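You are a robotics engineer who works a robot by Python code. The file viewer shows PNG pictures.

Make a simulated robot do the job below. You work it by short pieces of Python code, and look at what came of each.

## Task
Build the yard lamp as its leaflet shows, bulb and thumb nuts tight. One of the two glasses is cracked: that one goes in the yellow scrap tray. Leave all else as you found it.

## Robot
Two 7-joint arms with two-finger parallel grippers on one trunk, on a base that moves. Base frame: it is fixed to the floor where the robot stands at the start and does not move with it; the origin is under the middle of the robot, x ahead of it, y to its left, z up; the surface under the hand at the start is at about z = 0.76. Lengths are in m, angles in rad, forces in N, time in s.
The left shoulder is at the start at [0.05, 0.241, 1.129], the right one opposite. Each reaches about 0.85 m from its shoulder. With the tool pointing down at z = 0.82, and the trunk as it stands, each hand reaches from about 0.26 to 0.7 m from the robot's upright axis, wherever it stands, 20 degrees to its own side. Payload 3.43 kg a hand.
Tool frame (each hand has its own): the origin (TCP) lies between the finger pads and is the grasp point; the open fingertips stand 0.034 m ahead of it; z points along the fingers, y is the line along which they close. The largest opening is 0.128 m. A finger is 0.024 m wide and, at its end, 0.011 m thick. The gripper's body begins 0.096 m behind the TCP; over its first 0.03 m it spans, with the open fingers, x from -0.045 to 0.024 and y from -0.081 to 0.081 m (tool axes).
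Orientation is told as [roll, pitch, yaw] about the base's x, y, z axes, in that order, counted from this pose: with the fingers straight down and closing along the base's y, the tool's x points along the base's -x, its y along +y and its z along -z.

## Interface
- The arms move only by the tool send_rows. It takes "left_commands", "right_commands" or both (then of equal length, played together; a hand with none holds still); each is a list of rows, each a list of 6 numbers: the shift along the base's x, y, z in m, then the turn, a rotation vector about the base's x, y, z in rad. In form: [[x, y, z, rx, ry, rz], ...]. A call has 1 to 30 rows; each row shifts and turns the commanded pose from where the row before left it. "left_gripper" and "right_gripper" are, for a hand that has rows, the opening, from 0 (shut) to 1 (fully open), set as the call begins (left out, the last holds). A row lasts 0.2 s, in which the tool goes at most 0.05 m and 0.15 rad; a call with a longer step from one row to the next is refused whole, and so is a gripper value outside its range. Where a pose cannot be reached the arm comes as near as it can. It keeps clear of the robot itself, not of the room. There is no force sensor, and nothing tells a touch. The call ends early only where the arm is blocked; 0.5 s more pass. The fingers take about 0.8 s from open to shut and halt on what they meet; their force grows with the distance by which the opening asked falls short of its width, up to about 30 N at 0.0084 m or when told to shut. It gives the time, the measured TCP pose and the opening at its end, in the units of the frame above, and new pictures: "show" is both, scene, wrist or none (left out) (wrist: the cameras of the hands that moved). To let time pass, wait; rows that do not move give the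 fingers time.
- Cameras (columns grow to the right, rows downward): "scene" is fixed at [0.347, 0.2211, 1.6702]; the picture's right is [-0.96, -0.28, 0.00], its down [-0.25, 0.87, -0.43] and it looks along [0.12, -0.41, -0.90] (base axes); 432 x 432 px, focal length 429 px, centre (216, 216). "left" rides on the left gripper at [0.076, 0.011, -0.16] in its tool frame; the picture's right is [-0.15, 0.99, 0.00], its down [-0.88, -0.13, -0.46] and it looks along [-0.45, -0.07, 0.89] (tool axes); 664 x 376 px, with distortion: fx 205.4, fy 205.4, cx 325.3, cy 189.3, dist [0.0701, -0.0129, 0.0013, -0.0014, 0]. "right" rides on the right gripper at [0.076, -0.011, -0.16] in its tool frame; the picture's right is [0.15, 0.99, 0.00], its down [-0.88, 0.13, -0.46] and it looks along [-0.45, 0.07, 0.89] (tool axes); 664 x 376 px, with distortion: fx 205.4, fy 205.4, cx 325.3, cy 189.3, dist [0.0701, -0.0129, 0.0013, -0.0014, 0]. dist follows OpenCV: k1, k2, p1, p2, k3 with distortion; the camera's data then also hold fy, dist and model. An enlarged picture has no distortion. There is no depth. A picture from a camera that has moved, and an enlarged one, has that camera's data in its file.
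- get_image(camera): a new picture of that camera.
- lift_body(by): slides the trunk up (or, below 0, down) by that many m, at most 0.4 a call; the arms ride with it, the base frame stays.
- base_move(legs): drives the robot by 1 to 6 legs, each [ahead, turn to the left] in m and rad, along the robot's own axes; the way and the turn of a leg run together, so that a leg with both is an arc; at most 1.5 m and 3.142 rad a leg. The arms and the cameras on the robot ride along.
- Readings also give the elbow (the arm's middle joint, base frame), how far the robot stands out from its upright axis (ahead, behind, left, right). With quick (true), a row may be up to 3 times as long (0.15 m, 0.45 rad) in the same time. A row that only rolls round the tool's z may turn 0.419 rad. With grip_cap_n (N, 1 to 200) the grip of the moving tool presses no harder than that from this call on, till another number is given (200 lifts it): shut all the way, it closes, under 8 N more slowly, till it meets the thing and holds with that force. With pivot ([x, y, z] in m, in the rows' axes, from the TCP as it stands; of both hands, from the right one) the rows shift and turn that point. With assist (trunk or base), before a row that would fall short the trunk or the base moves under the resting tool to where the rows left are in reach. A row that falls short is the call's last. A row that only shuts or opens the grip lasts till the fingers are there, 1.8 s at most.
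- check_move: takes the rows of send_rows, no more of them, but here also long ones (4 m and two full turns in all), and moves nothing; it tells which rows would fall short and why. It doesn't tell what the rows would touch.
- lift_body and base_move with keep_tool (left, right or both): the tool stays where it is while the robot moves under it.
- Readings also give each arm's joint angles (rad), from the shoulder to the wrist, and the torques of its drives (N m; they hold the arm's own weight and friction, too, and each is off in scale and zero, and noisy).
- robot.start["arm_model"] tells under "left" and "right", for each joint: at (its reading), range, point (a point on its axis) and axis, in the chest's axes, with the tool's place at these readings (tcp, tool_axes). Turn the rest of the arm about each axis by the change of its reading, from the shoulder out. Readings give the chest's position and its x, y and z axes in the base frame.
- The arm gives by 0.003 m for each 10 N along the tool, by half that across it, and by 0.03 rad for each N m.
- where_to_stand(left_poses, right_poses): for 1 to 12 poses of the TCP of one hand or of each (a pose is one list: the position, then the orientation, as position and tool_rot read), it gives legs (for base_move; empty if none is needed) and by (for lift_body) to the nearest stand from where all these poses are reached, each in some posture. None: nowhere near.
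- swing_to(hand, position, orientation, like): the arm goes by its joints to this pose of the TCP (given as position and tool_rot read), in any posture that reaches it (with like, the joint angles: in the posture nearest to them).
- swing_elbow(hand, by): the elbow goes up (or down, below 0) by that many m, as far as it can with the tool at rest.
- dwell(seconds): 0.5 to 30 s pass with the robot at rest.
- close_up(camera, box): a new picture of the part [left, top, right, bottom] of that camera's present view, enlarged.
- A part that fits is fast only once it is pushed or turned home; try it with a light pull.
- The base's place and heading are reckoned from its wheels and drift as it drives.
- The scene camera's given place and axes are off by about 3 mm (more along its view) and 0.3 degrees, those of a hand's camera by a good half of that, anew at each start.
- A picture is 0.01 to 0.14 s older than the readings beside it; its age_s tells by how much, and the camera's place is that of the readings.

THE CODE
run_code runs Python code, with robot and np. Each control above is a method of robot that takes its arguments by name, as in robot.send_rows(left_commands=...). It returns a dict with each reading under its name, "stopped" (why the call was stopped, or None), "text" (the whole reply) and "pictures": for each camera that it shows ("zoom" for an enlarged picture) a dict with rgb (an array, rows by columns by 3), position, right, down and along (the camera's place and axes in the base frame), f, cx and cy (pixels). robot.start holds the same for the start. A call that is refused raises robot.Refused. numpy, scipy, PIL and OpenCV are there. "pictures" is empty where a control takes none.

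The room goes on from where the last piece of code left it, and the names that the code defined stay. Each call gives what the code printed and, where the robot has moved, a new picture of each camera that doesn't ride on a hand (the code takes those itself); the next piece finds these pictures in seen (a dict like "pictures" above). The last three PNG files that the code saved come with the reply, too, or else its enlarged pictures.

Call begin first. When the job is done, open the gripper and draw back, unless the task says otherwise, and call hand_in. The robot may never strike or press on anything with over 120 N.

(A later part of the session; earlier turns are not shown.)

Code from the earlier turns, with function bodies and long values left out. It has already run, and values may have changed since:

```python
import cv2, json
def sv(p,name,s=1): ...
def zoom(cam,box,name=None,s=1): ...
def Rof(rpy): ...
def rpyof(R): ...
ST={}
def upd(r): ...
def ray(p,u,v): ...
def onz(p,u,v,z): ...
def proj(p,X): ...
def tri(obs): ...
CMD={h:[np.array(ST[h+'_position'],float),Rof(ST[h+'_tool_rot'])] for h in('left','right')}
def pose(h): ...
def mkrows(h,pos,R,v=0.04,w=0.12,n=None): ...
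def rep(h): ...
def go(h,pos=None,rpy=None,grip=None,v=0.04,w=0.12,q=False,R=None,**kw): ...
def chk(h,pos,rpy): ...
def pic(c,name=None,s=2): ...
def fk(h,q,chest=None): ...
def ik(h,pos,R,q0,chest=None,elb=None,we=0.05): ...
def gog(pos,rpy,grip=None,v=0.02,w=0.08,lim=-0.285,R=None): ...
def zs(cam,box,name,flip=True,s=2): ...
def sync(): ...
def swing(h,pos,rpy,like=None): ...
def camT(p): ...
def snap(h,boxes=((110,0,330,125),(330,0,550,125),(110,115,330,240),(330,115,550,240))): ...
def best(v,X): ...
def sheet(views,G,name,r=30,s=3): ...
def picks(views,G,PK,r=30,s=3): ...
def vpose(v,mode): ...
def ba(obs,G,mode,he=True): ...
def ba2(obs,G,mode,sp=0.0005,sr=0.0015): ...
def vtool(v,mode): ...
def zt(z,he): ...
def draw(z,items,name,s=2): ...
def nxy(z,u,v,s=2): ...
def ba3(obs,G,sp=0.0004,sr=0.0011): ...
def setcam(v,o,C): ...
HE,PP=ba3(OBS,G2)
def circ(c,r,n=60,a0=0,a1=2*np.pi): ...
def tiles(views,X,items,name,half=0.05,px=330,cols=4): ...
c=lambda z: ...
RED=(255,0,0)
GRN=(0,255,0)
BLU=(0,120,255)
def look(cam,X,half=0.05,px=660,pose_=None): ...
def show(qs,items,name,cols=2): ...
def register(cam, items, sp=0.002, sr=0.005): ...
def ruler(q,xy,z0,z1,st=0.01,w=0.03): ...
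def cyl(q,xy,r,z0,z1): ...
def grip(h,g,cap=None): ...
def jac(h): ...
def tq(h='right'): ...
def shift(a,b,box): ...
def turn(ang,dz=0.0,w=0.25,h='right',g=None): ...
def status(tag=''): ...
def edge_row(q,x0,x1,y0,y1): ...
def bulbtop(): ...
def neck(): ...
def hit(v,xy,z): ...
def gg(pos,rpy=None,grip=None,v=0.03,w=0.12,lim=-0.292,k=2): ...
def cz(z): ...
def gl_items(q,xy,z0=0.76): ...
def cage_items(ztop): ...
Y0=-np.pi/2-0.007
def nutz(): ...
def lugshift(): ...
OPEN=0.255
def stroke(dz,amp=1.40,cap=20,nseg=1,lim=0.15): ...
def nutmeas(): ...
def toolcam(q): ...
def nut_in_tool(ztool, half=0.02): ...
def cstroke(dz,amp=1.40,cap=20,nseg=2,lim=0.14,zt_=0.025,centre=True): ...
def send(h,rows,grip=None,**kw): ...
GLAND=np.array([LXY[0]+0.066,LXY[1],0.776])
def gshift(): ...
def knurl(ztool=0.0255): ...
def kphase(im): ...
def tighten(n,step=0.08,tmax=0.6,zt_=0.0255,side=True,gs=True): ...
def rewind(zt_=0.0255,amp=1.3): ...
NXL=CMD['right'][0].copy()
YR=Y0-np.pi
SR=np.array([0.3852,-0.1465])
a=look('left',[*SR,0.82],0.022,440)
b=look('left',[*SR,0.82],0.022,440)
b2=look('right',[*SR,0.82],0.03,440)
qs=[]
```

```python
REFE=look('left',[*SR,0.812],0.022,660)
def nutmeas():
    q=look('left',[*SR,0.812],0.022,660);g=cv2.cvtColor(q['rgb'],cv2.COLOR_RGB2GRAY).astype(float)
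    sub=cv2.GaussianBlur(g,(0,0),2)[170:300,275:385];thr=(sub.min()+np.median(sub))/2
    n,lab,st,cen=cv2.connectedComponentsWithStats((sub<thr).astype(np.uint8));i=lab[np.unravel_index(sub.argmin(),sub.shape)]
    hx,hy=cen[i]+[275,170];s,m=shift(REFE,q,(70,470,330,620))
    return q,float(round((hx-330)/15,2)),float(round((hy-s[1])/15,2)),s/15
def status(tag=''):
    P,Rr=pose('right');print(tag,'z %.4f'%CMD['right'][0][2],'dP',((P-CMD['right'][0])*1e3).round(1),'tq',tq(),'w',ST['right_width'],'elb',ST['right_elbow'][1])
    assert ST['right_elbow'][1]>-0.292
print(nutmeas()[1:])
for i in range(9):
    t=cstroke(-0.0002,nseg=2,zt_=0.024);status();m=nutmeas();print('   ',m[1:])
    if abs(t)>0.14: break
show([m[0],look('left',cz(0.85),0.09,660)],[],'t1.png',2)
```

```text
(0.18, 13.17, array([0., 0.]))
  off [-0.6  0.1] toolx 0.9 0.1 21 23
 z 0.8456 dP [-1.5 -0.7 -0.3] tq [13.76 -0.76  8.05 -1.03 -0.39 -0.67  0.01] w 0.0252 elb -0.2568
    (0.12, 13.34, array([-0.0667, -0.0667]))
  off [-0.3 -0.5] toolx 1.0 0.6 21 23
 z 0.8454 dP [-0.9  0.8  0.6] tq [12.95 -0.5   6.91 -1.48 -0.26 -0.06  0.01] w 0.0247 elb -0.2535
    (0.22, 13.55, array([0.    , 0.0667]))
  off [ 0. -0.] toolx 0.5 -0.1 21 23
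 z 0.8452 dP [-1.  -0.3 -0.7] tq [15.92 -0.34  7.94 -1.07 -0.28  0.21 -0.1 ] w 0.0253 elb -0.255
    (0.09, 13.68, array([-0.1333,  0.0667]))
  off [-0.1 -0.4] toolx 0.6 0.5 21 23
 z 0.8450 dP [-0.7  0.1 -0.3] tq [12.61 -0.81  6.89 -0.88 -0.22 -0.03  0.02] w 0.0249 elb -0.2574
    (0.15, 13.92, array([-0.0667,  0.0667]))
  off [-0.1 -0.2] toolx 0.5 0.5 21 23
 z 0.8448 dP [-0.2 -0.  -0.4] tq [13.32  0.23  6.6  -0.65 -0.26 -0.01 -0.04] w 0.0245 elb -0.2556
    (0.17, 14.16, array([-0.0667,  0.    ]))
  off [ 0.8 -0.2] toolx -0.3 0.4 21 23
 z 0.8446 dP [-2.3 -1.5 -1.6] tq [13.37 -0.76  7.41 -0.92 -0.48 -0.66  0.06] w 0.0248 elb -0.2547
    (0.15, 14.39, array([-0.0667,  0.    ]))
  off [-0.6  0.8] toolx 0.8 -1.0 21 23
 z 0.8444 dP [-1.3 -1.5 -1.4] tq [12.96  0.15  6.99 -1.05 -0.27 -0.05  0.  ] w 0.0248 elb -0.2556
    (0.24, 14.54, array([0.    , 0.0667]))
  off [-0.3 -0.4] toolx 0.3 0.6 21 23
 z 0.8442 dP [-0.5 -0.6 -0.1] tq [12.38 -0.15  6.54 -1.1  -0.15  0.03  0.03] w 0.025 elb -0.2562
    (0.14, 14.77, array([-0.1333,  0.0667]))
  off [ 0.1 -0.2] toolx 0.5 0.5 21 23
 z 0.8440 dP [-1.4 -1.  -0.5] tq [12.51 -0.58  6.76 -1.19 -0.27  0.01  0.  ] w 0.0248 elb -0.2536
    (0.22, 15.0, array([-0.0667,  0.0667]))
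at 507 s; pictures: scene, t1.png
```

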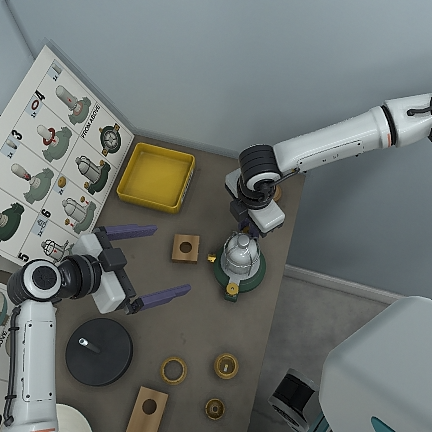

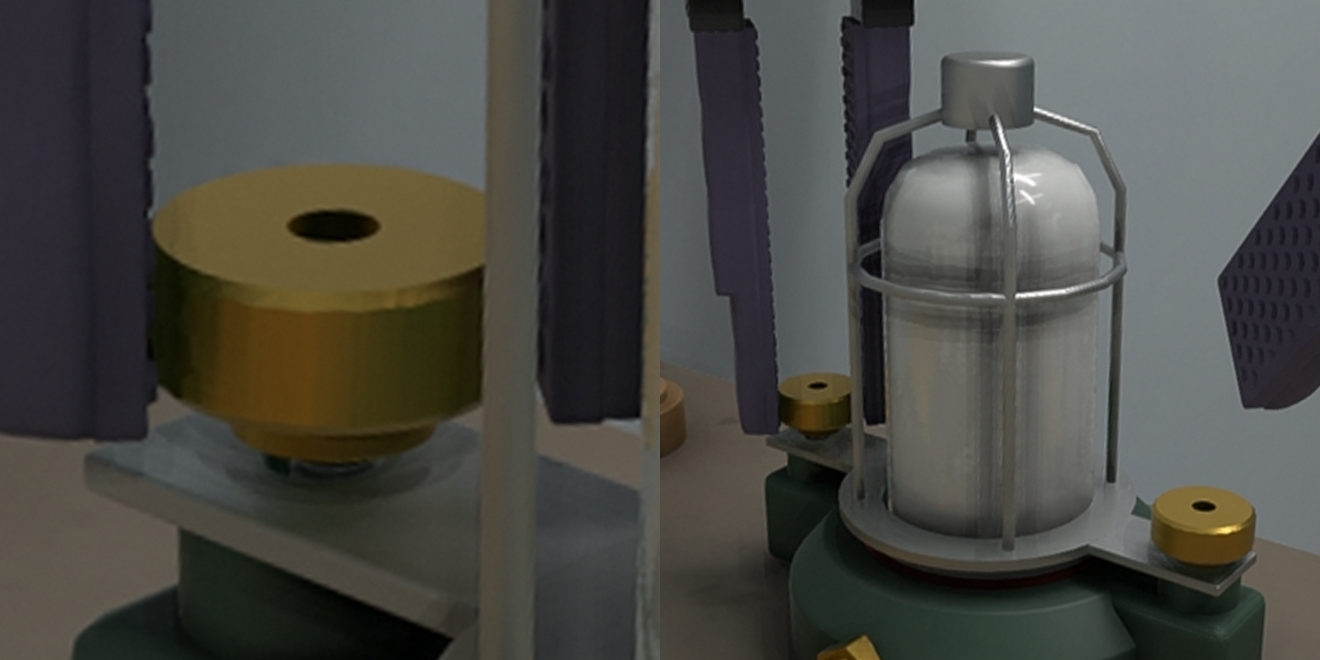

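```python
for i in range(16):
    t=cstroke(-0.0002,nseg=2,zt_=0.024,lim=0.15);status();m=nutmeas();print('   ',m[1:],gshift())
    if abs(t)>0.15: break
show([m[0],look('left',cz(0.85),0.09,660)],[],'t1.png',2)
```

```text
off [-0.  -0.2] toolx 0.6 -0.1 21 23
 z 0.8438 dP [-1.8 -1.4 -0.7] tq [12.86 -0.51  7.13 -1.08 -0.23  0.02  0.06] w 0.0248 elb -0.2565
    (0.16, 15.11, array([-0.0667,  0.1333])) (array([0. , 0.1]), 1.0)
  off [-0.1 -0.2] toolx -0.1 0.5 21 23
 z 0.8436 dP [-1.2 -1.1 -1.1] tq [12.52 -0.56  7.07 -1.06 -0.17  0.07  0.  ] w 0.0246 elb -0.2543
    (0.19, 15.38, array([-0.0667,  0.0667])) (array([0. , 0.1]), 1.0)
  off [0.2 0.1] toolx 0.4 0.7 21 22
 z 0.8434 dP [-1.1 -1.  -0.7] tq [12.89  0.58  5.77 -0.66 -0.12  0.47  0.05] w 0.0249 elb -0.2548
    (0.19, 15.56, array([-0.0667,  0.1333])) (array([0. , 0.1]), 1.0)
  off [0.7 0.2] toolx 0.5 0.1 20 22
 z 0.8432 dP [-2.7 -1.6 -0.8] tq [13.14 -1.52  7.16 -0.03  0.54 -0.78  0.05] w 0.0249 elb -0.2546
    (0.23, 15.79, array([0.    , 0.0667])) (array([0., 0.]), 1.0)
  off [ 0.2 -0.9] toolx 1.0 0.7 20 22
 z 0.8430 dP [-2.6 -0.1 -1. ] tq [13.93 -0.89  7.31 -0.78 -0.41 -0.77  0.04] w 0.0244 elb -0.2542
    (0.1, 15.98, array([-0.1333,  0.1333])) (array([-0.1,  0.1]), 1.0)
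  off [-0.4  0.8] toolx 0.9 -0.7 21 21
 z 0.8428 dP [-0.8 -1.2 -0.5] tq [13.07 -0.64  6.72 -0.54 -0.19 -0.09 -0.05] w 0.0248 elb -0.2565
    (0.26, 16.16, array([0. , 0.2])) (array([0.1, 0.1]), 1.0)
  off [-0.1 -0.2] toolx 0.5 0.3 21 20
 z 0.8426 dP [-0.6 -1.1 -0.6] tq [12.6  -0.19  6.7  -0.61 -0.2   0.01  0.  ] w 0.0248 elb -0.2543
    (0.24, 16.38, array([0.    , 0.1333])) (array([0., 0.]), 1.0)
  off [-0.1 -0.3] toolx 0.4 0.6 21 20
 z 0.8424 dP [-0.7 -0.8 -0.9] tq [15.1  -0.29  8.21 -1.37 -0.31  0.04  0.  ] w 0.0248 elb -0.2537
    (0.15, 16.55, array([-0.1333,  0.1333])) (array([0. , 0.1]), 1.0)
  off [-0.5  0.5] toolx 0.7 0.4 20 20
 z 0.8422 dP [-0.1 -0.7 -0.3] tq [12.6  -0.2   6.62 -1.03 -0.24  0.04  0.05] w 0.025 elb -0.2544
    (0.22, 16.73, array([-0.0667,  0.2667])) (array([0. , 0.1]), 1.0)
  off [ 0. -0.] toolx 0.5 0.8 21 20
 z 0.8420 dP [-0.1 -0.8 -0.3] tq [12.29  0.38  5.99 -1.02 -0.11  0.51  0.06] w 0.025 elb -0.2541
    (0.14, 16.95, array([-0.1333,  0.2   ])) (array([0. , 0.1]), 1.0)
  off [ 0.4 -0.9] toolx -0.4 0.9 20 20
 z 0.8418 dP [-2.   0.2 -0.8] tq [13.69 -1.8   6.98 -1.26 -0.36 -0.63  0.01] w 0.0248 elb -0.2538
    (0.18, 17.17, array([-0.0667,  0.2   ])) (array([0., 0.]), 1.0)
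  off [-0.2  1. ] toolx 1.0 -0.0 20 19
 z 0.8416 dP [-0.5 -0.7 -0.5] tq [13.43  0.33  6.88 -0.4  -0.11  0.    0.05] w 0.0248 elb -0.2533
    (0.13, 17.29, array([-0.0667,  0.2667])) (array([0. , 0.1]), 1.0)
  off [-0.1 -0.1] toolx 0.5 0.8 21 20
 z 0.8414 dP [-0.5 -0.7 -0.5] tq [12.35 -0.68  6.24 -1.16 -0.12  0.03  0.12] w 0.0248 elb -0.2556
    (0.21, 17.36, array([0.    , 0.3333])) (array([0. , 0.1]), 1.0)
  off [-0.2 -0.4] toolx 0.6 0.5 21 20
 z 0.8413 dP [-1.1 -1.1 -1.4] tq [12.46  0.24  6.29 -1.16 -0.17 -0.03  0.22] w 0.0249 elb -0.2556
    (0.91, 17.35, array([0.0667, 0.4   ])) (array([0. , 0.1]), 1.0)
at 583 s; pictures: scene, t1.png
```

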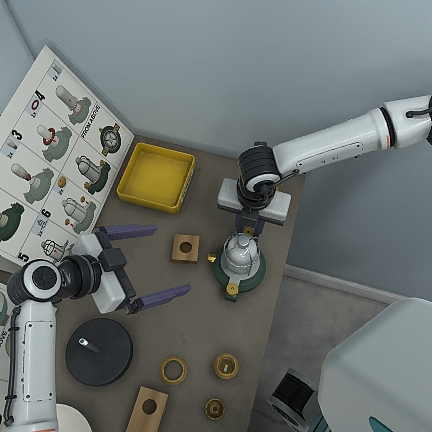

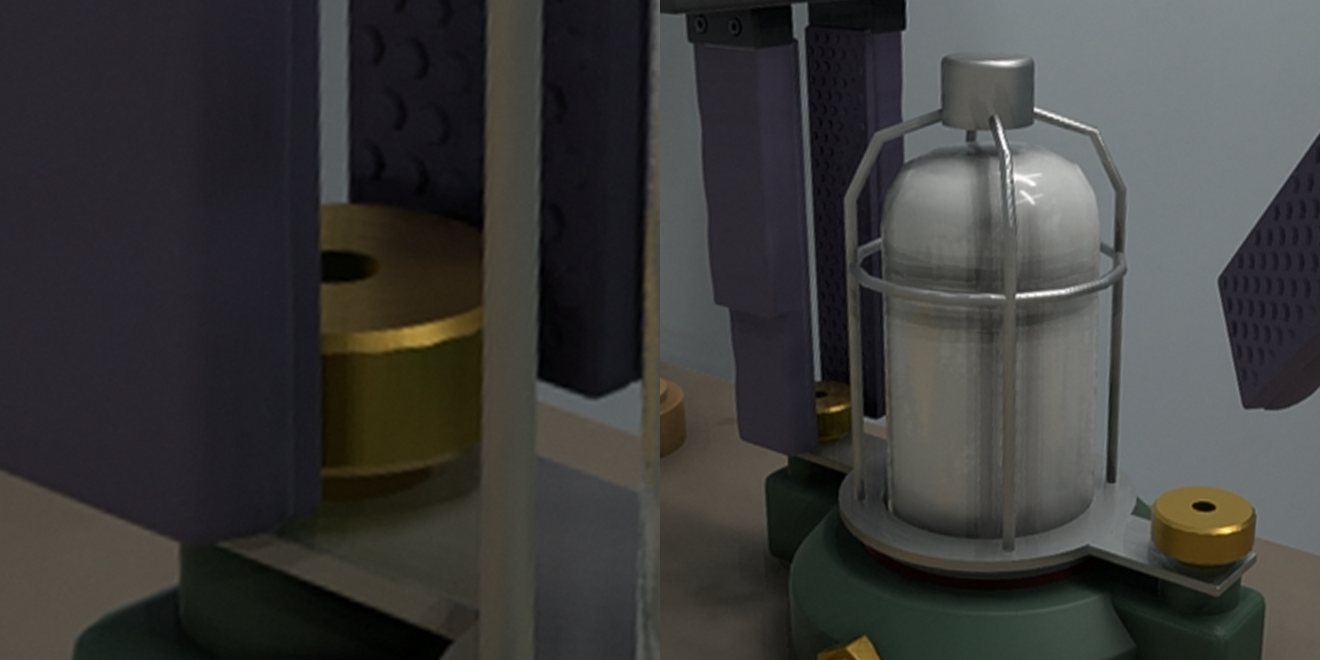

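```python
grip('right',OPEN);go('right',CMD['right'][0]+[0,0,-0.0008],q=True)
for k in range(5):
    rewind(0.0245);grip('right',0,200);tot=tighten(14,zt_=0.0245);status()
    if tot<0.12: break
```

```text
nut turn [0.079 0.079 0.08  0.079 0.028 0.009 0.007 0.003 0.05  0.072 0.073 0.075 0.076 0.022] sum 0.733 
 tq [0.18 0.26 0.17 0.19 0.16 0.21 0.13 0.19 0.27 0.24 0.25 0.2  0.29 0.26] (0.24, 17.38, array([0.1333, 0.3333])) (array([-0.1,  0. ]), 1.0) nut [ 0.5 -0. ]
 z 0.8405 dP [-0.5 -0.5 -0.2] tq [12.35  0.64  6.45 -0.82 -0.01  0.13  0.26] w 0.0245 elb -0.2544
  off [-0.  -0.3]
nut turn [ 0.018 -0.     0.008  0.013  0.007  0.015  0.017  0.006  0.018  0.028 -0.001  0.017 -0.003  0.007] sum 0.149 
 tq [0.26 0.16 0.15 0.23 0.27 0.21 0.25 0.18 0.35 0.31 0.28 0.18 0.11 0.19] (0.39, 17.41, array([0.2667, 0.6   ])) (array([0. , 0.3]), 1.0) nut [ 0.6 -0. ]
 z 0.8405 dP [-1.3 -0.3 -0.7] tq [12.9  -0.42  6.21 -0.35 -0.1   0.12  0.19] w 0.0247 elb -0.256
  off [-0.9  0.5]
nut turn [0.044 0.002 0.003 0.003 0.008 0.01  0.009 0.008 0.009 0.008 0.015 0.014 0.008 0.009] sum 0.148 
 tq [0.33 0.26 0.2  0.14 0.16 0.24 0.24 0.23 0.2  0.27 0.31 0.27 0.25 0.16] (0.36, 17.41, array([0.2667, 0.2667])) (array([-0.3,  0. ]), 1.0) nut [ 0.9 -0. ]
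 z 0.8405 dP [-0.2  0.4  0. ] tq [12.61 -0.91  6.35 -0.35  0.27  0.08  0.16] w 0.0249 elb -0.2557
  off [ 0.7 -0.7]
nut turn [ 0.019  0.005  0.019  0.     0.015 -0.012  0.014  0.014  0.006  0.013  0.007  0.012  0.004  0.019] sum 0.136 
 tq [0.25 0.27 0.24 0.18 0.23 0.18 0.23 0.34 0.25 0.22 0.18 0.24 0.31 0.26] (0.44, 17.42, array([0.3333, 0.2   ])) (array([-0.3, -0.1]), 1.0) nut [ 0.3 -0. ]
 z 0.8405 dP [-1.1 -0.8 -1.2] tq [13.38  0.27  6.26 -0.65 -0.15  0.07  0.26] w 0.0249 elb -0.2549
  off [-0.6  0.3]
nut turn [ 0.014 -0.002  0.017  0.012  0.004  0.014  0.002  0.015  0.001  0.014 -0.     0.009  0.008  0.011] sum 0.118 
 tq [0.19 0.23 0.26 0.29 0.27 0.18 0.2  0.15 0.18 0.24 0.24 0.15 0.2  0.18] (0.52, 17.43, array([0.4, 0.2])) (array([-0.3, -0.1]), 1.0) nut [ 0.2 -0. ]
 z 0.8405 dP [-0.7 -0.7 -1.2] tq [15.61  0.76  7.8  -1.82 -0.65  0.4   0.18] w 0.0246 elb -0.2537
at 638 s; pictures: scene, t1.png
```

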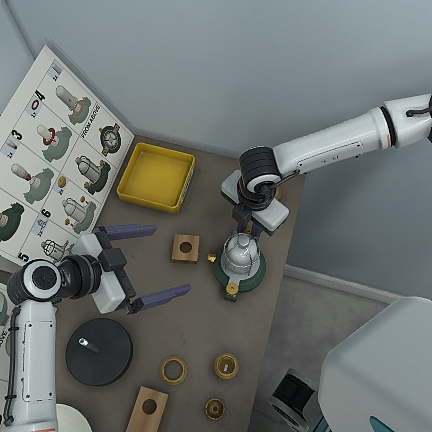

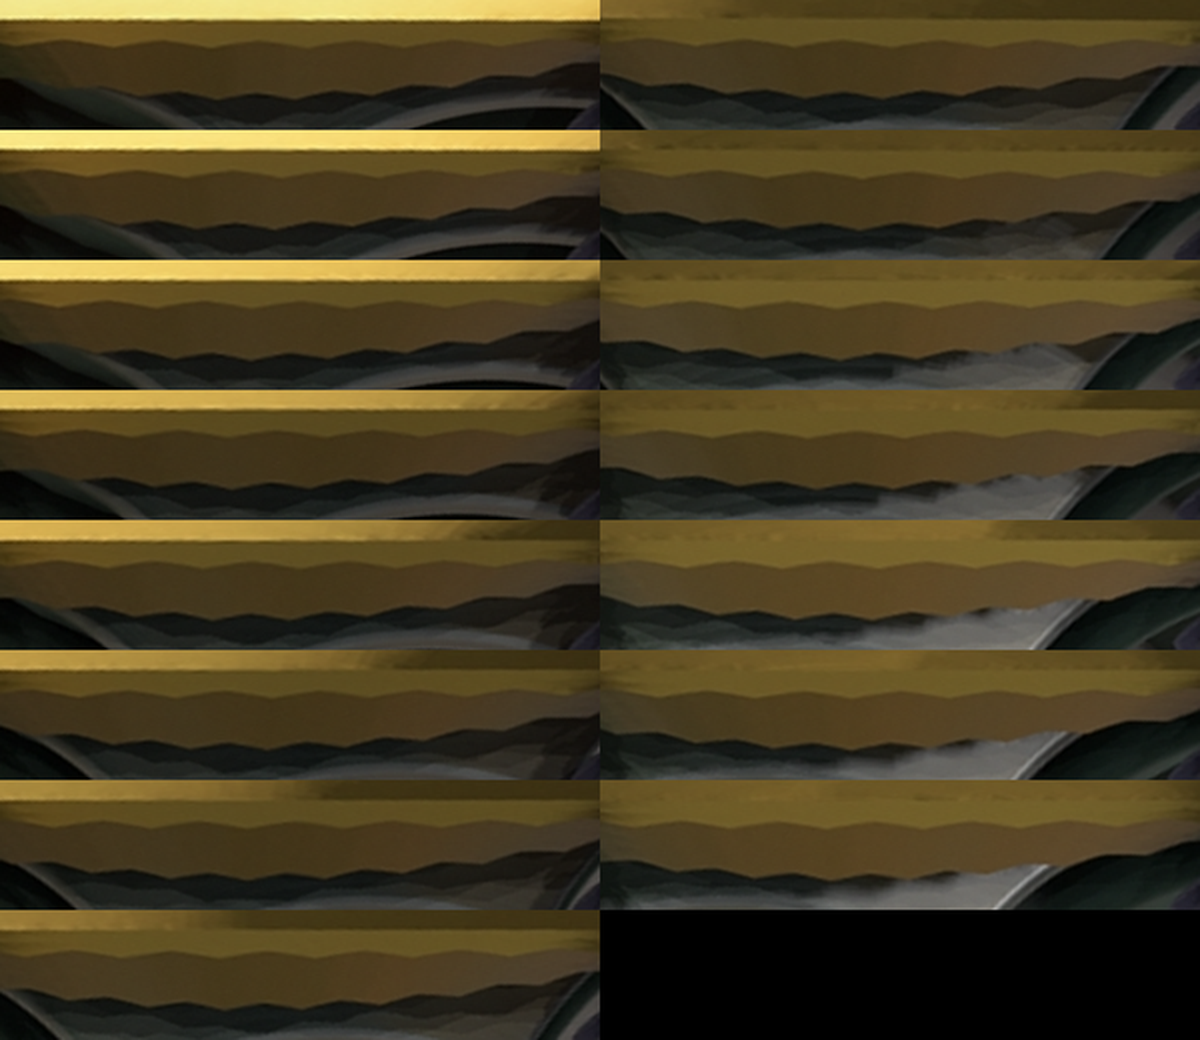

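```python
grip('right',OPEN);turn(0.45,0);NXR=CMD['right'][0].copy();print(NXR)
go('right',NXR+[0,-0.002,0.03],v=0.01,q=True)
gg(NXR+[0,-0.015,0.14],v=0.025)
a=look('left',cz(0.85),0.09);b=look('left',[*SR,0.805],0.025);show([a,b],[],'t1.png')
go('left',[0.53,0.10,1.0],[0,-0.85,-2.1],q=True)
go('left',[0.465,0.135,0.93],[0,-1.05,-1.76],q=True)
go('left',[0.465,0.135,0.895],[0,-1.05,-1.76])
gg([0.39,-0.10,0.985],[0,0,-3.1],w=0.14,k=4)
gg([NXL[0],NXL[1]+0.012,0.985],[0,0,Y0],w=0.14,k=4)
go('right',[NXL[0],NXL[1]+0.012,0.875],v=0.02,q=True)
go('right',[NXL[0],NXL[1],0.856],v=0.01)
YM=Y0
b=look('right',[*NXL[:2],0.8165],0.025);a=look('left',[*NXL[:2],0.82],0.03)
show([a,b],[(circ([*NXL[:2],0.8165],0.003),GRN)],'t2.png')
```

```text
[ 0.3841 -0.1465  0.8405]
right pos [ 0.3849 -0.1632  0.9793] rot [ 0.002 -0.004  1.534] w 0.0324 q [2.126, 0.991, -2.011, 1.808, -1.274, 1.541, 1.967] t 643.6
 elbow min y -0.2535
left pos [0.4663 0.1345 0.8934] rot [ 0.006 -1.052 -1.767] w 0.128 q [1.176, 0.915, -1.529, 2.084, 1.623, -0.44, -0.457] t 646.9
right pos [ 0.3886 -0.1011  0.9856] rot [ 0.006  0.    -3.101] w 0.0324 q [2.03, 0.911, -1.852, 1.908, -1.286, 1.566, 0.531] t 650.4
 elbow min y -0.2485
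right pos [ 0.3838 -0.0053  0.9838] rot [ 0.005 -0.001 -1.584] w 0.0324 q [1.946, 0.738, -1.693, 2.025, -1.269, 1.569, -0.674] t 653.9
 elbow min y -0.2372
right pos [ 0.3842 -0.016   0.856 ] rot [ 0.005 -0.001 -1.586] w 0.0324 q [1.731, 0.754, -1.883, 2.059, -1.564, 1.337, -0.656] t 656.6
at 657 s; pictures: scene, t1.png, t2.png
```

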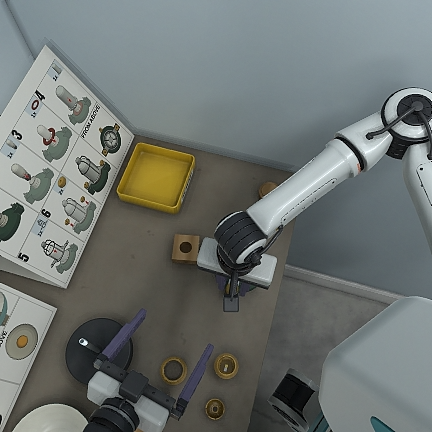

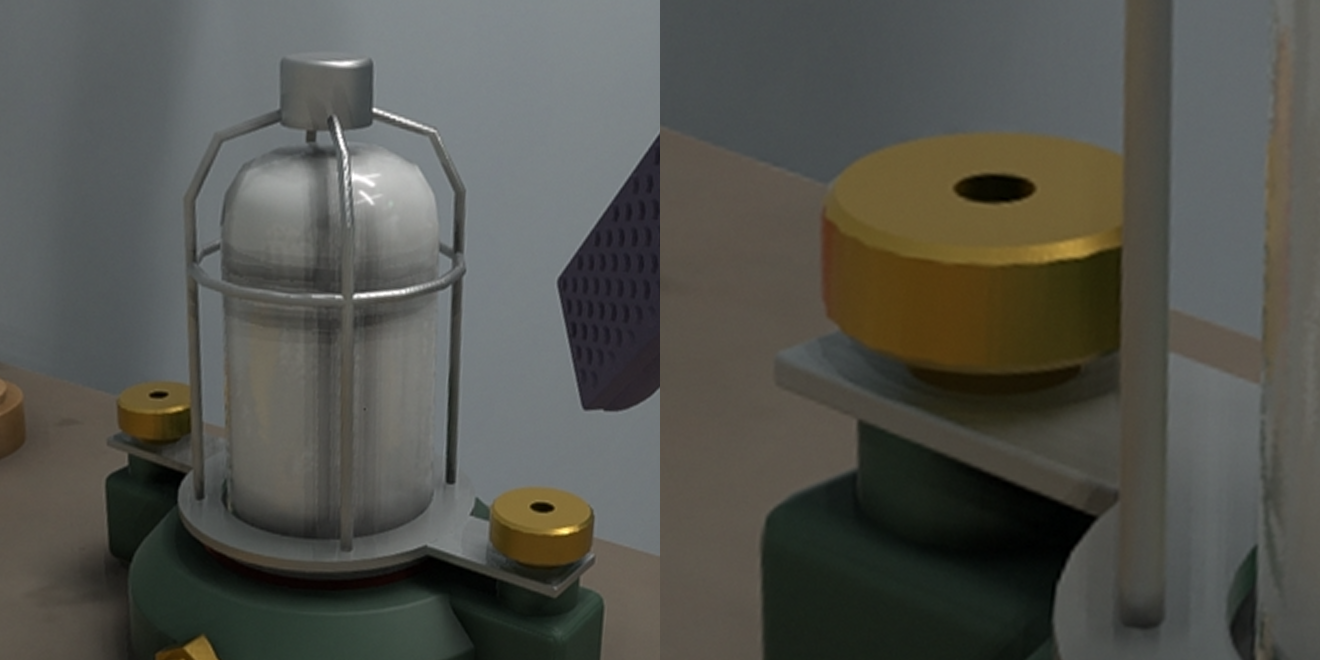

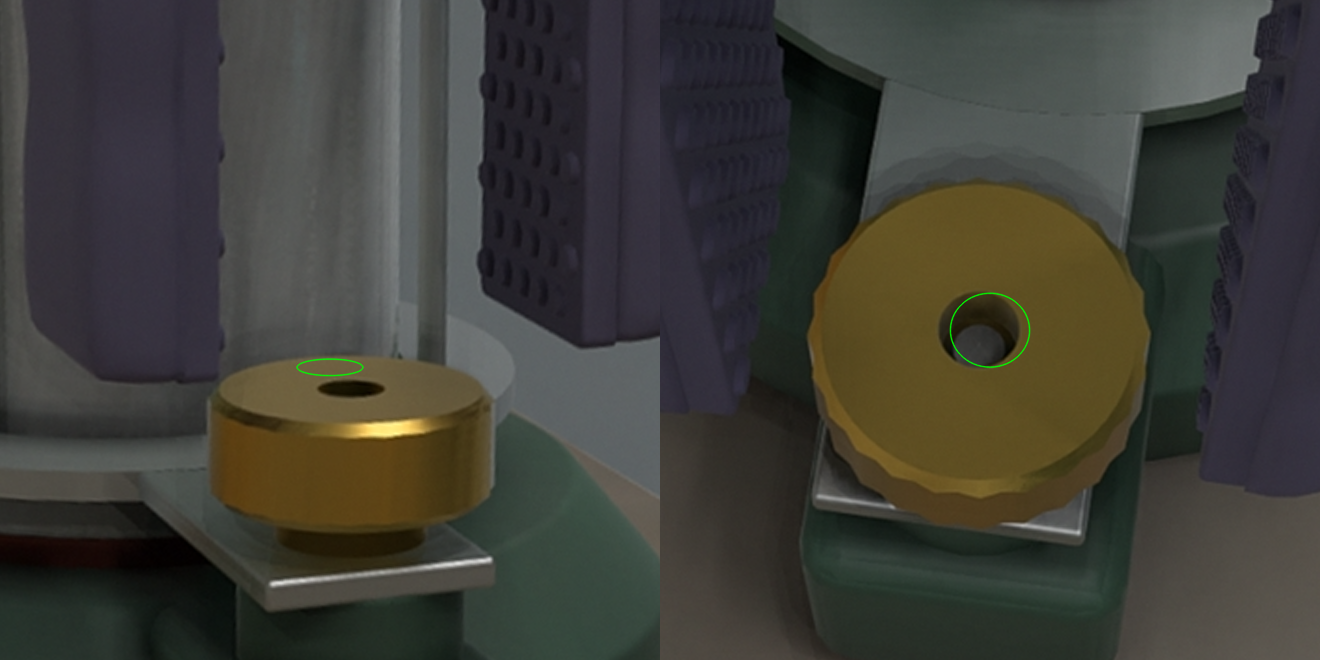

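```python
go('right',[NXL[0]+0.0006,NXL[1],0.8403],v=0.005)
REFG=look('left',GLAND,0.025,500)
turn(-0.4,0)
for k in range(4):
    rewind(0.024);grip('right',0,200);tot=tighten(14,zt_=0.024,side=False);status()
    if tot<0.16: break
```

```text
right pos [ 0.3848 -0.0159  0.8391] rot [ 0.005 -0.002 -1.586] w 0.0324 q [1.698, 0.745, -1.899, 2.047, -1.6, 1.311, -0.651] t 657.8
  off [0.2 0.7]
nut turn [0.076 0.165 0.057 0.029 0.166 0.025 0.003 0.019 0.014 0.006 0.004 0.008 0.016 0.01 ] sum 0.598 
 tq [0.19 0.25 0.27 0.3  0.25 0.24 0.1  0.17 0.25 0.29 0.25 0.22 0.25 0.31]  (array([ 0. , -0.1]), 1.0) nut [-0.3 -0.1]
 z 0.8403 dP [-1.   0.1 -0.7] tq [12.79  2.03  7.27  0.05 -0.32 -0.04  0.31] w 0.0246 elb -0.2328
  off [-0.   0.2]
nut turn [ 0.056 -0.042  0.077 -0.026  0.021  0.034 -0.02  -0.009 -0.     0.01   0.018  0.006  0.002  0.009] sum 0.136 
 tq [0.22 0.24 0.13 0.22 0.29 0.26 0.24 0.16 0.14 0.24 0.32 0.25 0.17 0.22]  (array([-0.1, -0.2]), 0.99) nut [-0.6 -0. ]
 z 0.8403 dP [-0.5 -0.3 -0.3] tq [13.39  1.38  6.57  0.23 -0.16 -0.12  0.22] w 0.0243 elb -0.2335
at 679 s; pictures: scene, t1.png
```

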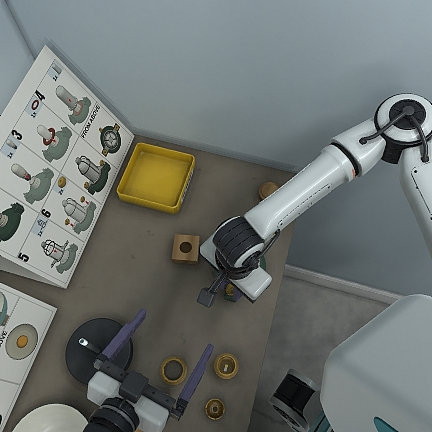

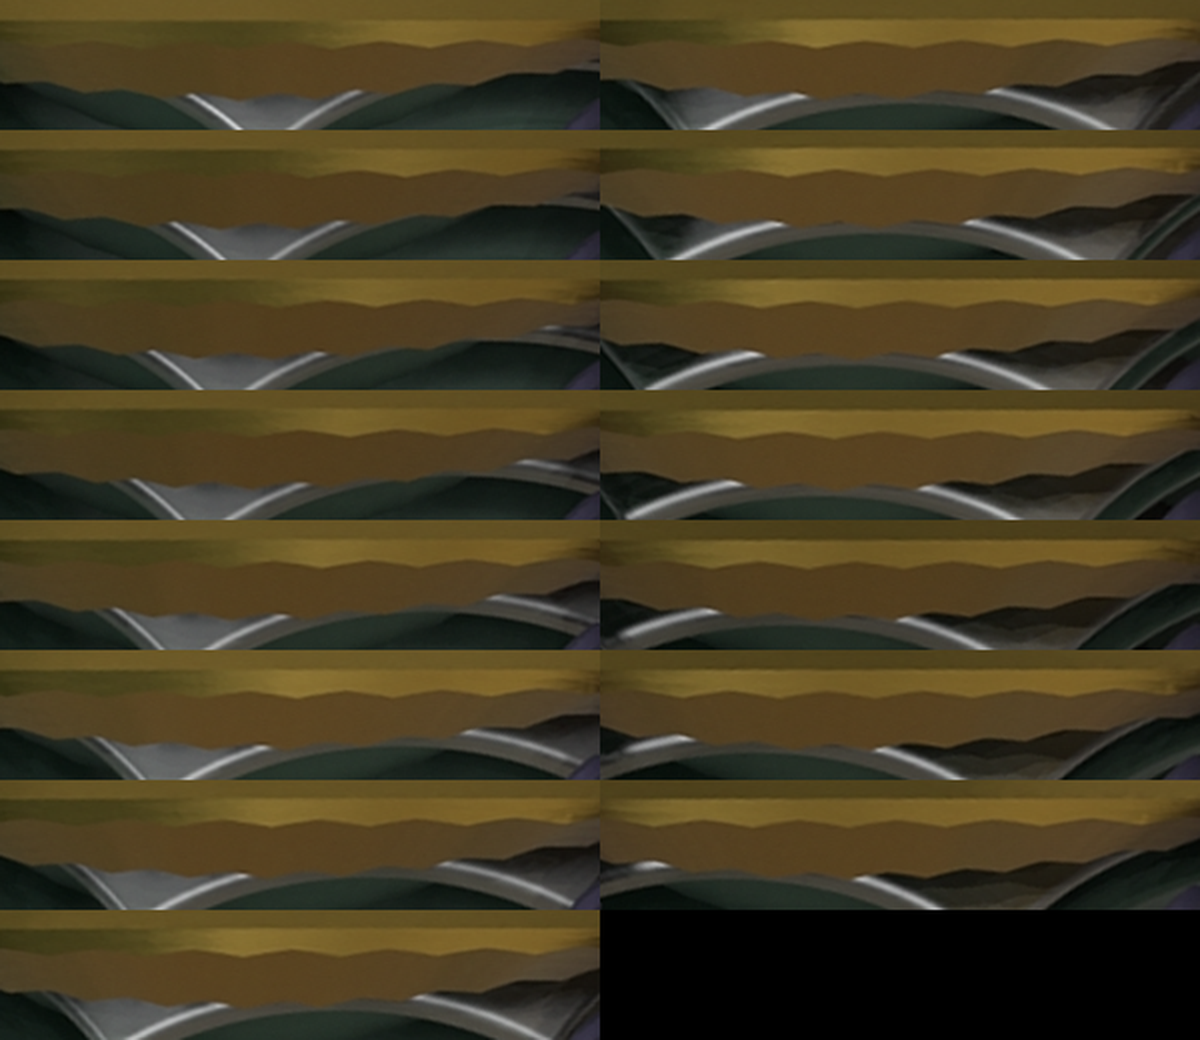

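```python
grip('right',OPEN);turn(0.45,0)
P_=CMD['right'][0].copy()
go('right',P_+[0,0.002,0.03],v=0.01,q=True)
go('right',P_+[0,0.015,0.15],v=0.025,q=True)
gg([0.52,-0.16,1.02],[0,0,-1.57],grip=0.65,k=3)
go('left',[0.50,0.25,1.02],[0,-0.4,-1.4],q=True)
go('left',[0.58,0.45,1.0],[0,0,-0.3],grip=0.8)
CK=np.array([0.668,0.505])
qa=look('left',[*CK,0.81],0.09)
go('left',[0.65,0.53,0.98],[0,0,-1.5])
qb=look('left',[*CK,0.81],0.09);pic('left','l.png')
sv(np.hstack([draw(q,gl_items(q,CK),None,1) for q in(qa,qb)]),'t1.png')
```

```text
right pos [ 0.5202 -0.1593  1.0205] rot [-0.002  0.    -1.577] w 0.0835 q [1.859, 0.569, -1.662, 1.136, -1.377, 1.733, -1.377] t 686.7
 elbow min y -0.2237
left pos [0.5796 0.4494 0.9992] rot [-0.002  0.001 -0.302] w 0.1029 q [1.789, 1.229, -1.503, 1.963, 1.749, -1.794, 0.841] t 691.1
left pos [0.6501 0.5297 0.9781] rot [-0.001  0.    -1.509] w 0.1029 q [1.691, 1.29, -1.45, 1.669, 1.63, -1.803, -0.735] t 693.4
at 693 s; pictures: scene, l.png, t1.png
```

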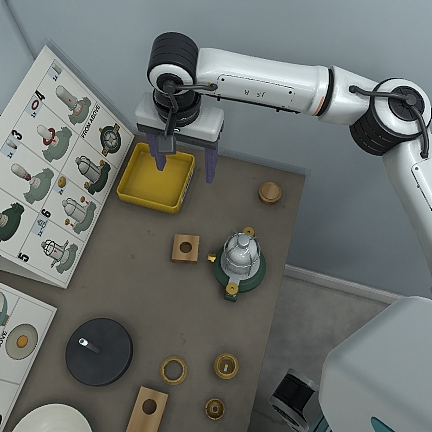

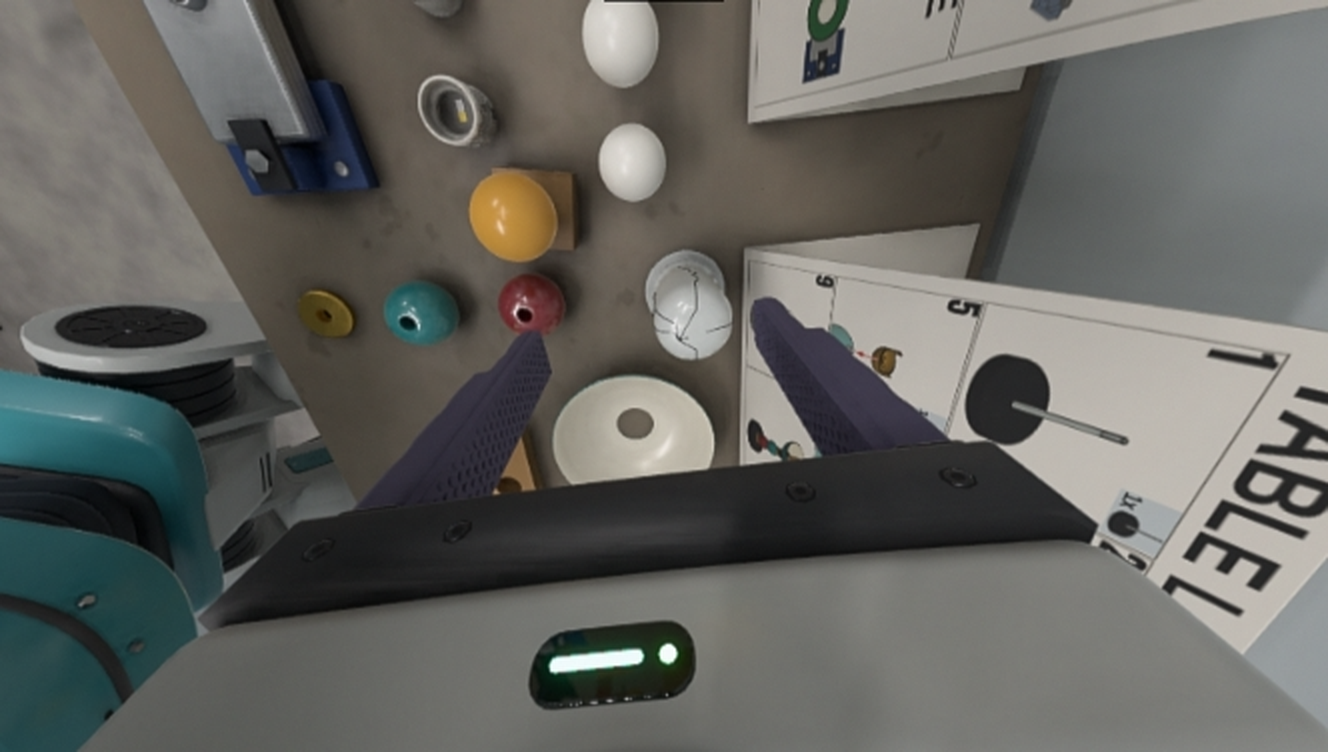

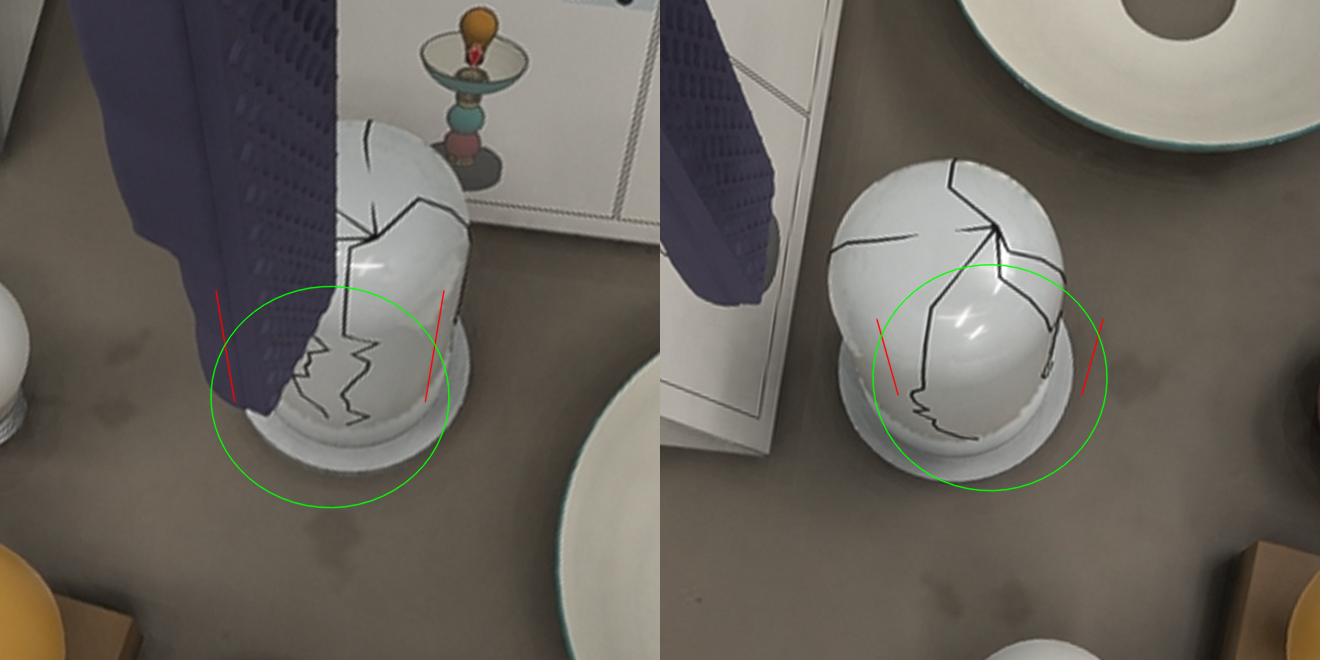

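```python
pa,pb=onz(qa,352,362,0.765),onz(qb,296,369,0.765);print(pa,pb,onz(qb,108,455,0.76))
CK=(pa+pb)[:2]/2
go('left',[*CK,0.93],[0,0,-1.5],grip=0.62)
q1=look('left',[*CK,0.81],0.07)
go('left',[*CK,0.853],v=0.015)
q2=look('left',[*CK,0.81],0.07)
sv(np.hstack([draw(q,gl_items(q,CK),None,1) for q in(q1,q2)]),'t1.png')
```

```text
[0.6785 0.4996 0.765 ] [0.6784 0.5048 0.765 ] [0.7326 0.5365 0.76  ]
left pos [0.6804 0.5019 0.928 ] rot [ 0.001  0.    -1.509] w 0.079 q [1.662, 1.183, -1.573, 1.571, 1.606, -1.655, -0.733] t 694.4
left pos [0.6788 0.5015 0.8519] rot [-0.001  0.002 -1.509] w 0.079 q [1.508, 1.183, -1.606, 1.573, 1.546, -1.478, -0.733] t 696.0
at 696 s; pictures: scene, t1.png
```

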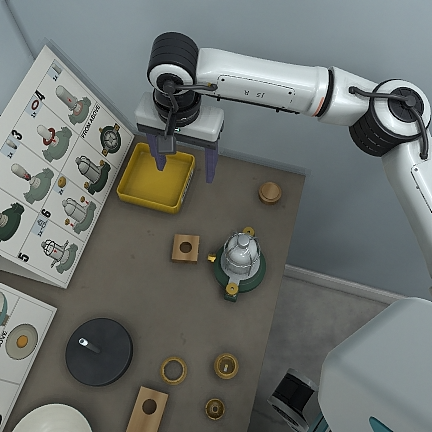

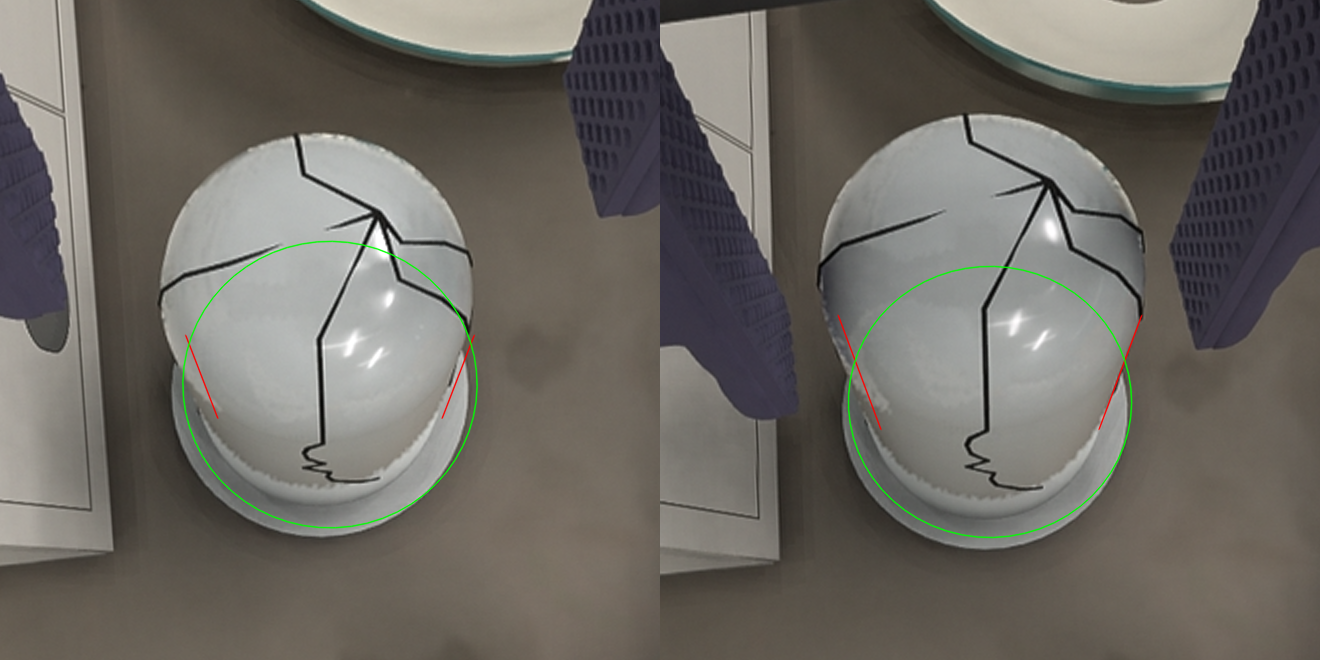

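```python
CK=CK+[0.001,0.0015]
go('left',[*CK,0.853],q=True)
print(grip('left',0,14));send('left',[[0]*6]*2);print(ST['left_width'])
go('left',[*CK,0.875],v=0.008,q=True)
go('left',[CK[0]-0.02,CK[1],1.03],v=0.025)
pic('left','l.png',1)
XF=np.array([0.51,0.045])
chk('left',[*XF,1.03],[0,0,-1.5])
go('left',[0.52,0.30,1.03],v=0.03,q=True)
go('left',[*XF,1.03],v=0.03)
go('left',[*XF,0.87],v=0.025)
print(ST['left_width'])
a=look('right',[*XF,0.81],0.09);b=look('scene',[*XF,0.81],0.12);show([a,b],[],'t1.png')
```

```text
0.0575
0.0575
left pos [0.66   0.504  1.0289] rot [ 0.001  0.    -1.509] w 0.0575 q [1.768, 1.173, -1.407, 1.58, 1.655, -1.916, -0.695] t 701.6
every row is in reach
left pos [0.5114 0.0458 1.0303] rot [ 0.001  0.002 -1.509] w 0.0575 q [1.834, -0.068, -1.496, 1.059, 1.773, -1.749, 0.033] t 706.1
left pos [0.5097 0.0454 0.869 ] rot [ 0.001  0.    -1.509] w 0.0575 q [1.573, -0.031, -1.66, 1.18, 1.606, -1.489, 0.086] t 707.9
0.0575
at 708 s; pictures: scene, l.png, t1.png
```

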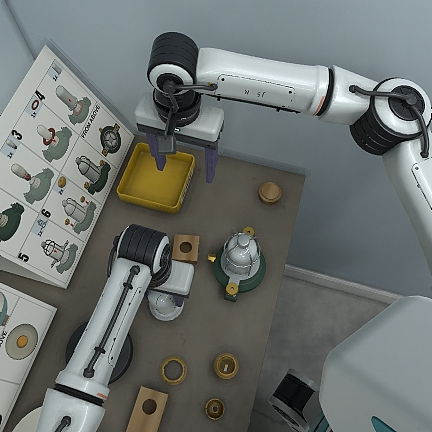

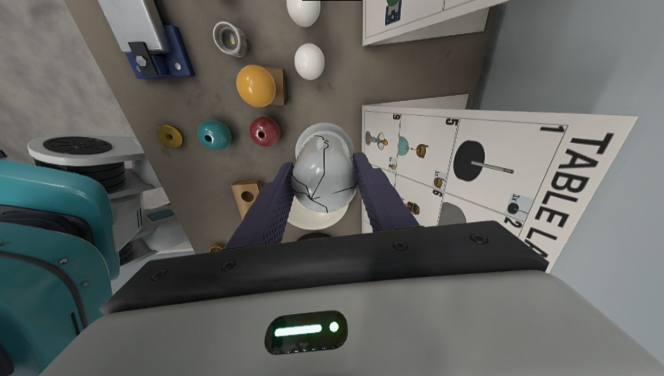

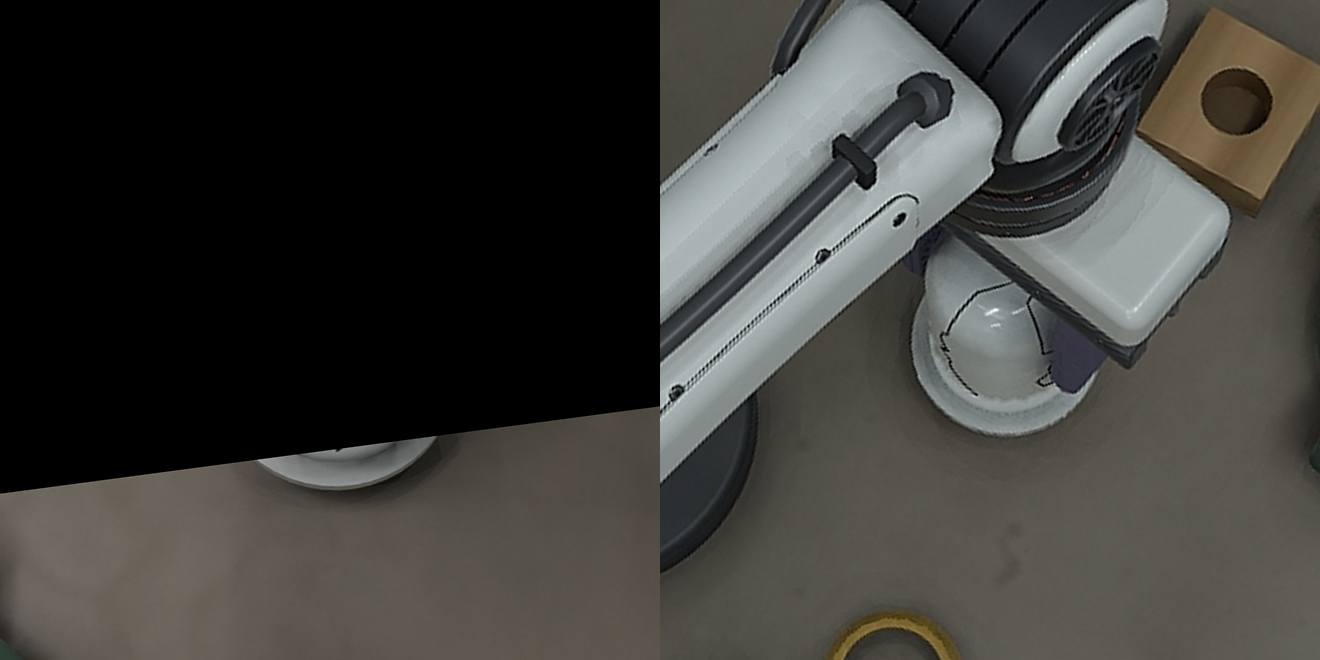

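```python
go('left',[*XF,0.858],v=0.006,q=True);print(tq('left'))
go('left',[*XF,0.8525],v=0.002,q=True);print(tq('left'),pose('left')[0])
grip('left',0.65)
go('left',[*XF,0.99],v=0.025,q=True)
go('left',[0.50,0.36,1.02],[0,0,-0.8])
TR=np.array([0.615,-0.25])
qt=look('right',[*TR,0.78],0.14)
gg([0.50,0.02,0.97],[0,0,-0.6],k=3)
qg=look('right',[*XF,0.81],0.07)
sv(np.hstack([draw(qt,[(circ([0.60,-0.235,0.763],0.036),GRN)],None,1),draw(qg,gl_items(qg,XF),None,1)]),'t1.png')
for p_ in([0.60,-0.235,0.856],[0.60,-0.235,0.95]):
    q,e,er,el=ik('right',np.array(p_),Rof([0,0,-1.57]),np.array(ST['right_joint angles']));print(q,e,er,el)
```

```text
[16.18  0.32  6.51  0.13 -0.09  0.03  0.05]
[15.   -0.29  5.91 -0.45 -0.19  0.12 -0.05] [0.5098 0.0449 0.8526]
left pos [0.5008 0.3597 1.0192] rot [-0.001 -0.007 -0.805] w 0.0835 q [1.883, 0.995, -1.477, 2.128, 1.908, -1.773, 0.756] t 713.8
right pos [0.5005 0.0192 0.9707] rot [ 0.     0.001 -0.602] w 0.0835 q [1.773, 0.421, -1.606, 1.539, -1.388, 1.625, -1.805] t 717.0
 elbow min y -0.1956
[ 1.5168  0.14   -1.6424  0.1315 -1.5007  1.4878 -1.9658] 0.007458784842673289 0.019500843995182357 [ 0.3204 -0.0962  1.1101]
[ 1.6714  0.1397 -1.6778  0.1319 -1.4671  1.6352 -1.9658] 0.008463481756266506 0.02213756408816636 [ 0.3196 -0.0959  1.1572]
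at 717 s; pictures: scene, t1.png
```

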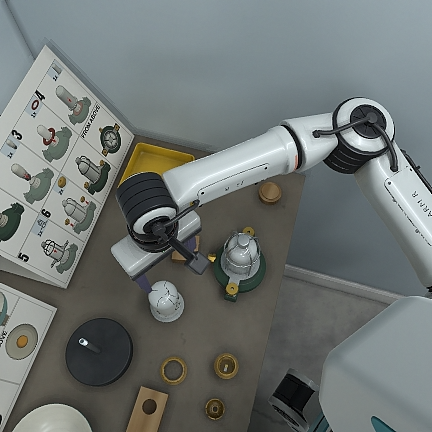

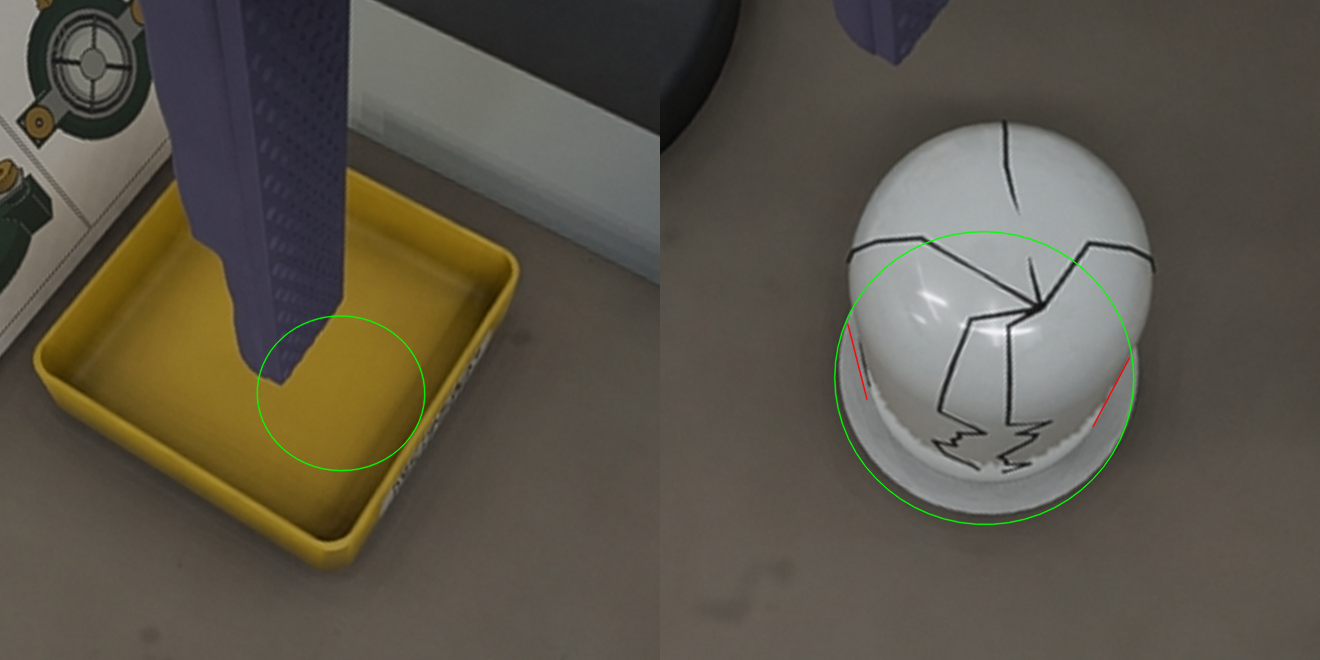

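```python
print([onz(qt,u,v,0.795)[:2] for u,v in((38,358),(335,548),(515,262))])
XG=onz(qg,328,367,0.765)[:2];print(XG)
RP=[0,-0.27,-0.85];zt3=Rof(RP)[:,2]
TT=np.array([0.612,-0.232])
for p_ in([*TT,0.85],[*TT,0.93]):
    q,e,er,el=ik('right',np.array(p_),Rof(RP),np.array(ST['right_joint angles']));print(q,e,er,el)
Pg=np.r_[XG,0.847]
go('right',Pg-0.085*zt3,RP,grip=0.65)
go('right',Pg,v=0.015)
q2=look('right',[*XG,0.81],0.07);draw(q2,gl_items(q2,XG),'t1.png',1);
```

```text
[array([ 0.7037, -0.1704]), array([ 0.5614, -0.1685]), array([ 0.5617, -0.3122])]
[0.5116 0.0441]
[ 1.561   0.4098 -1.7743  0.808  -1.6469  1.2421 -2.2369] 9.477003551014249e-06 1.8729272288623662e-05 [ 0.2736 -0.1658  1.1213]
[ 1.6894  0.419  -1.7432  0.8227 -1.6143  1.379  -2.2624] 9.124847745459578e-06 2.060091991094799e-05 [ 0.2703 -0.1673  1.1592]
right pos [0.4947 0.06   0.9286] rot [ 0.008 -0.274 -0.857] w 0.0835 q [1.78, 0.312, -1.721, 1.77, -1.653, 1.534, -1.218] t 718.3
right pos [0.5109 0.0435 0.8475] rot [ 0.005 -0.27  -0.855] w 0.0835 q [1.639, 0.309, -1.824, 1.695, -1.799, 1.407, -1.248] t 719.8
at 720 s; pictures: scene, t1.png
```

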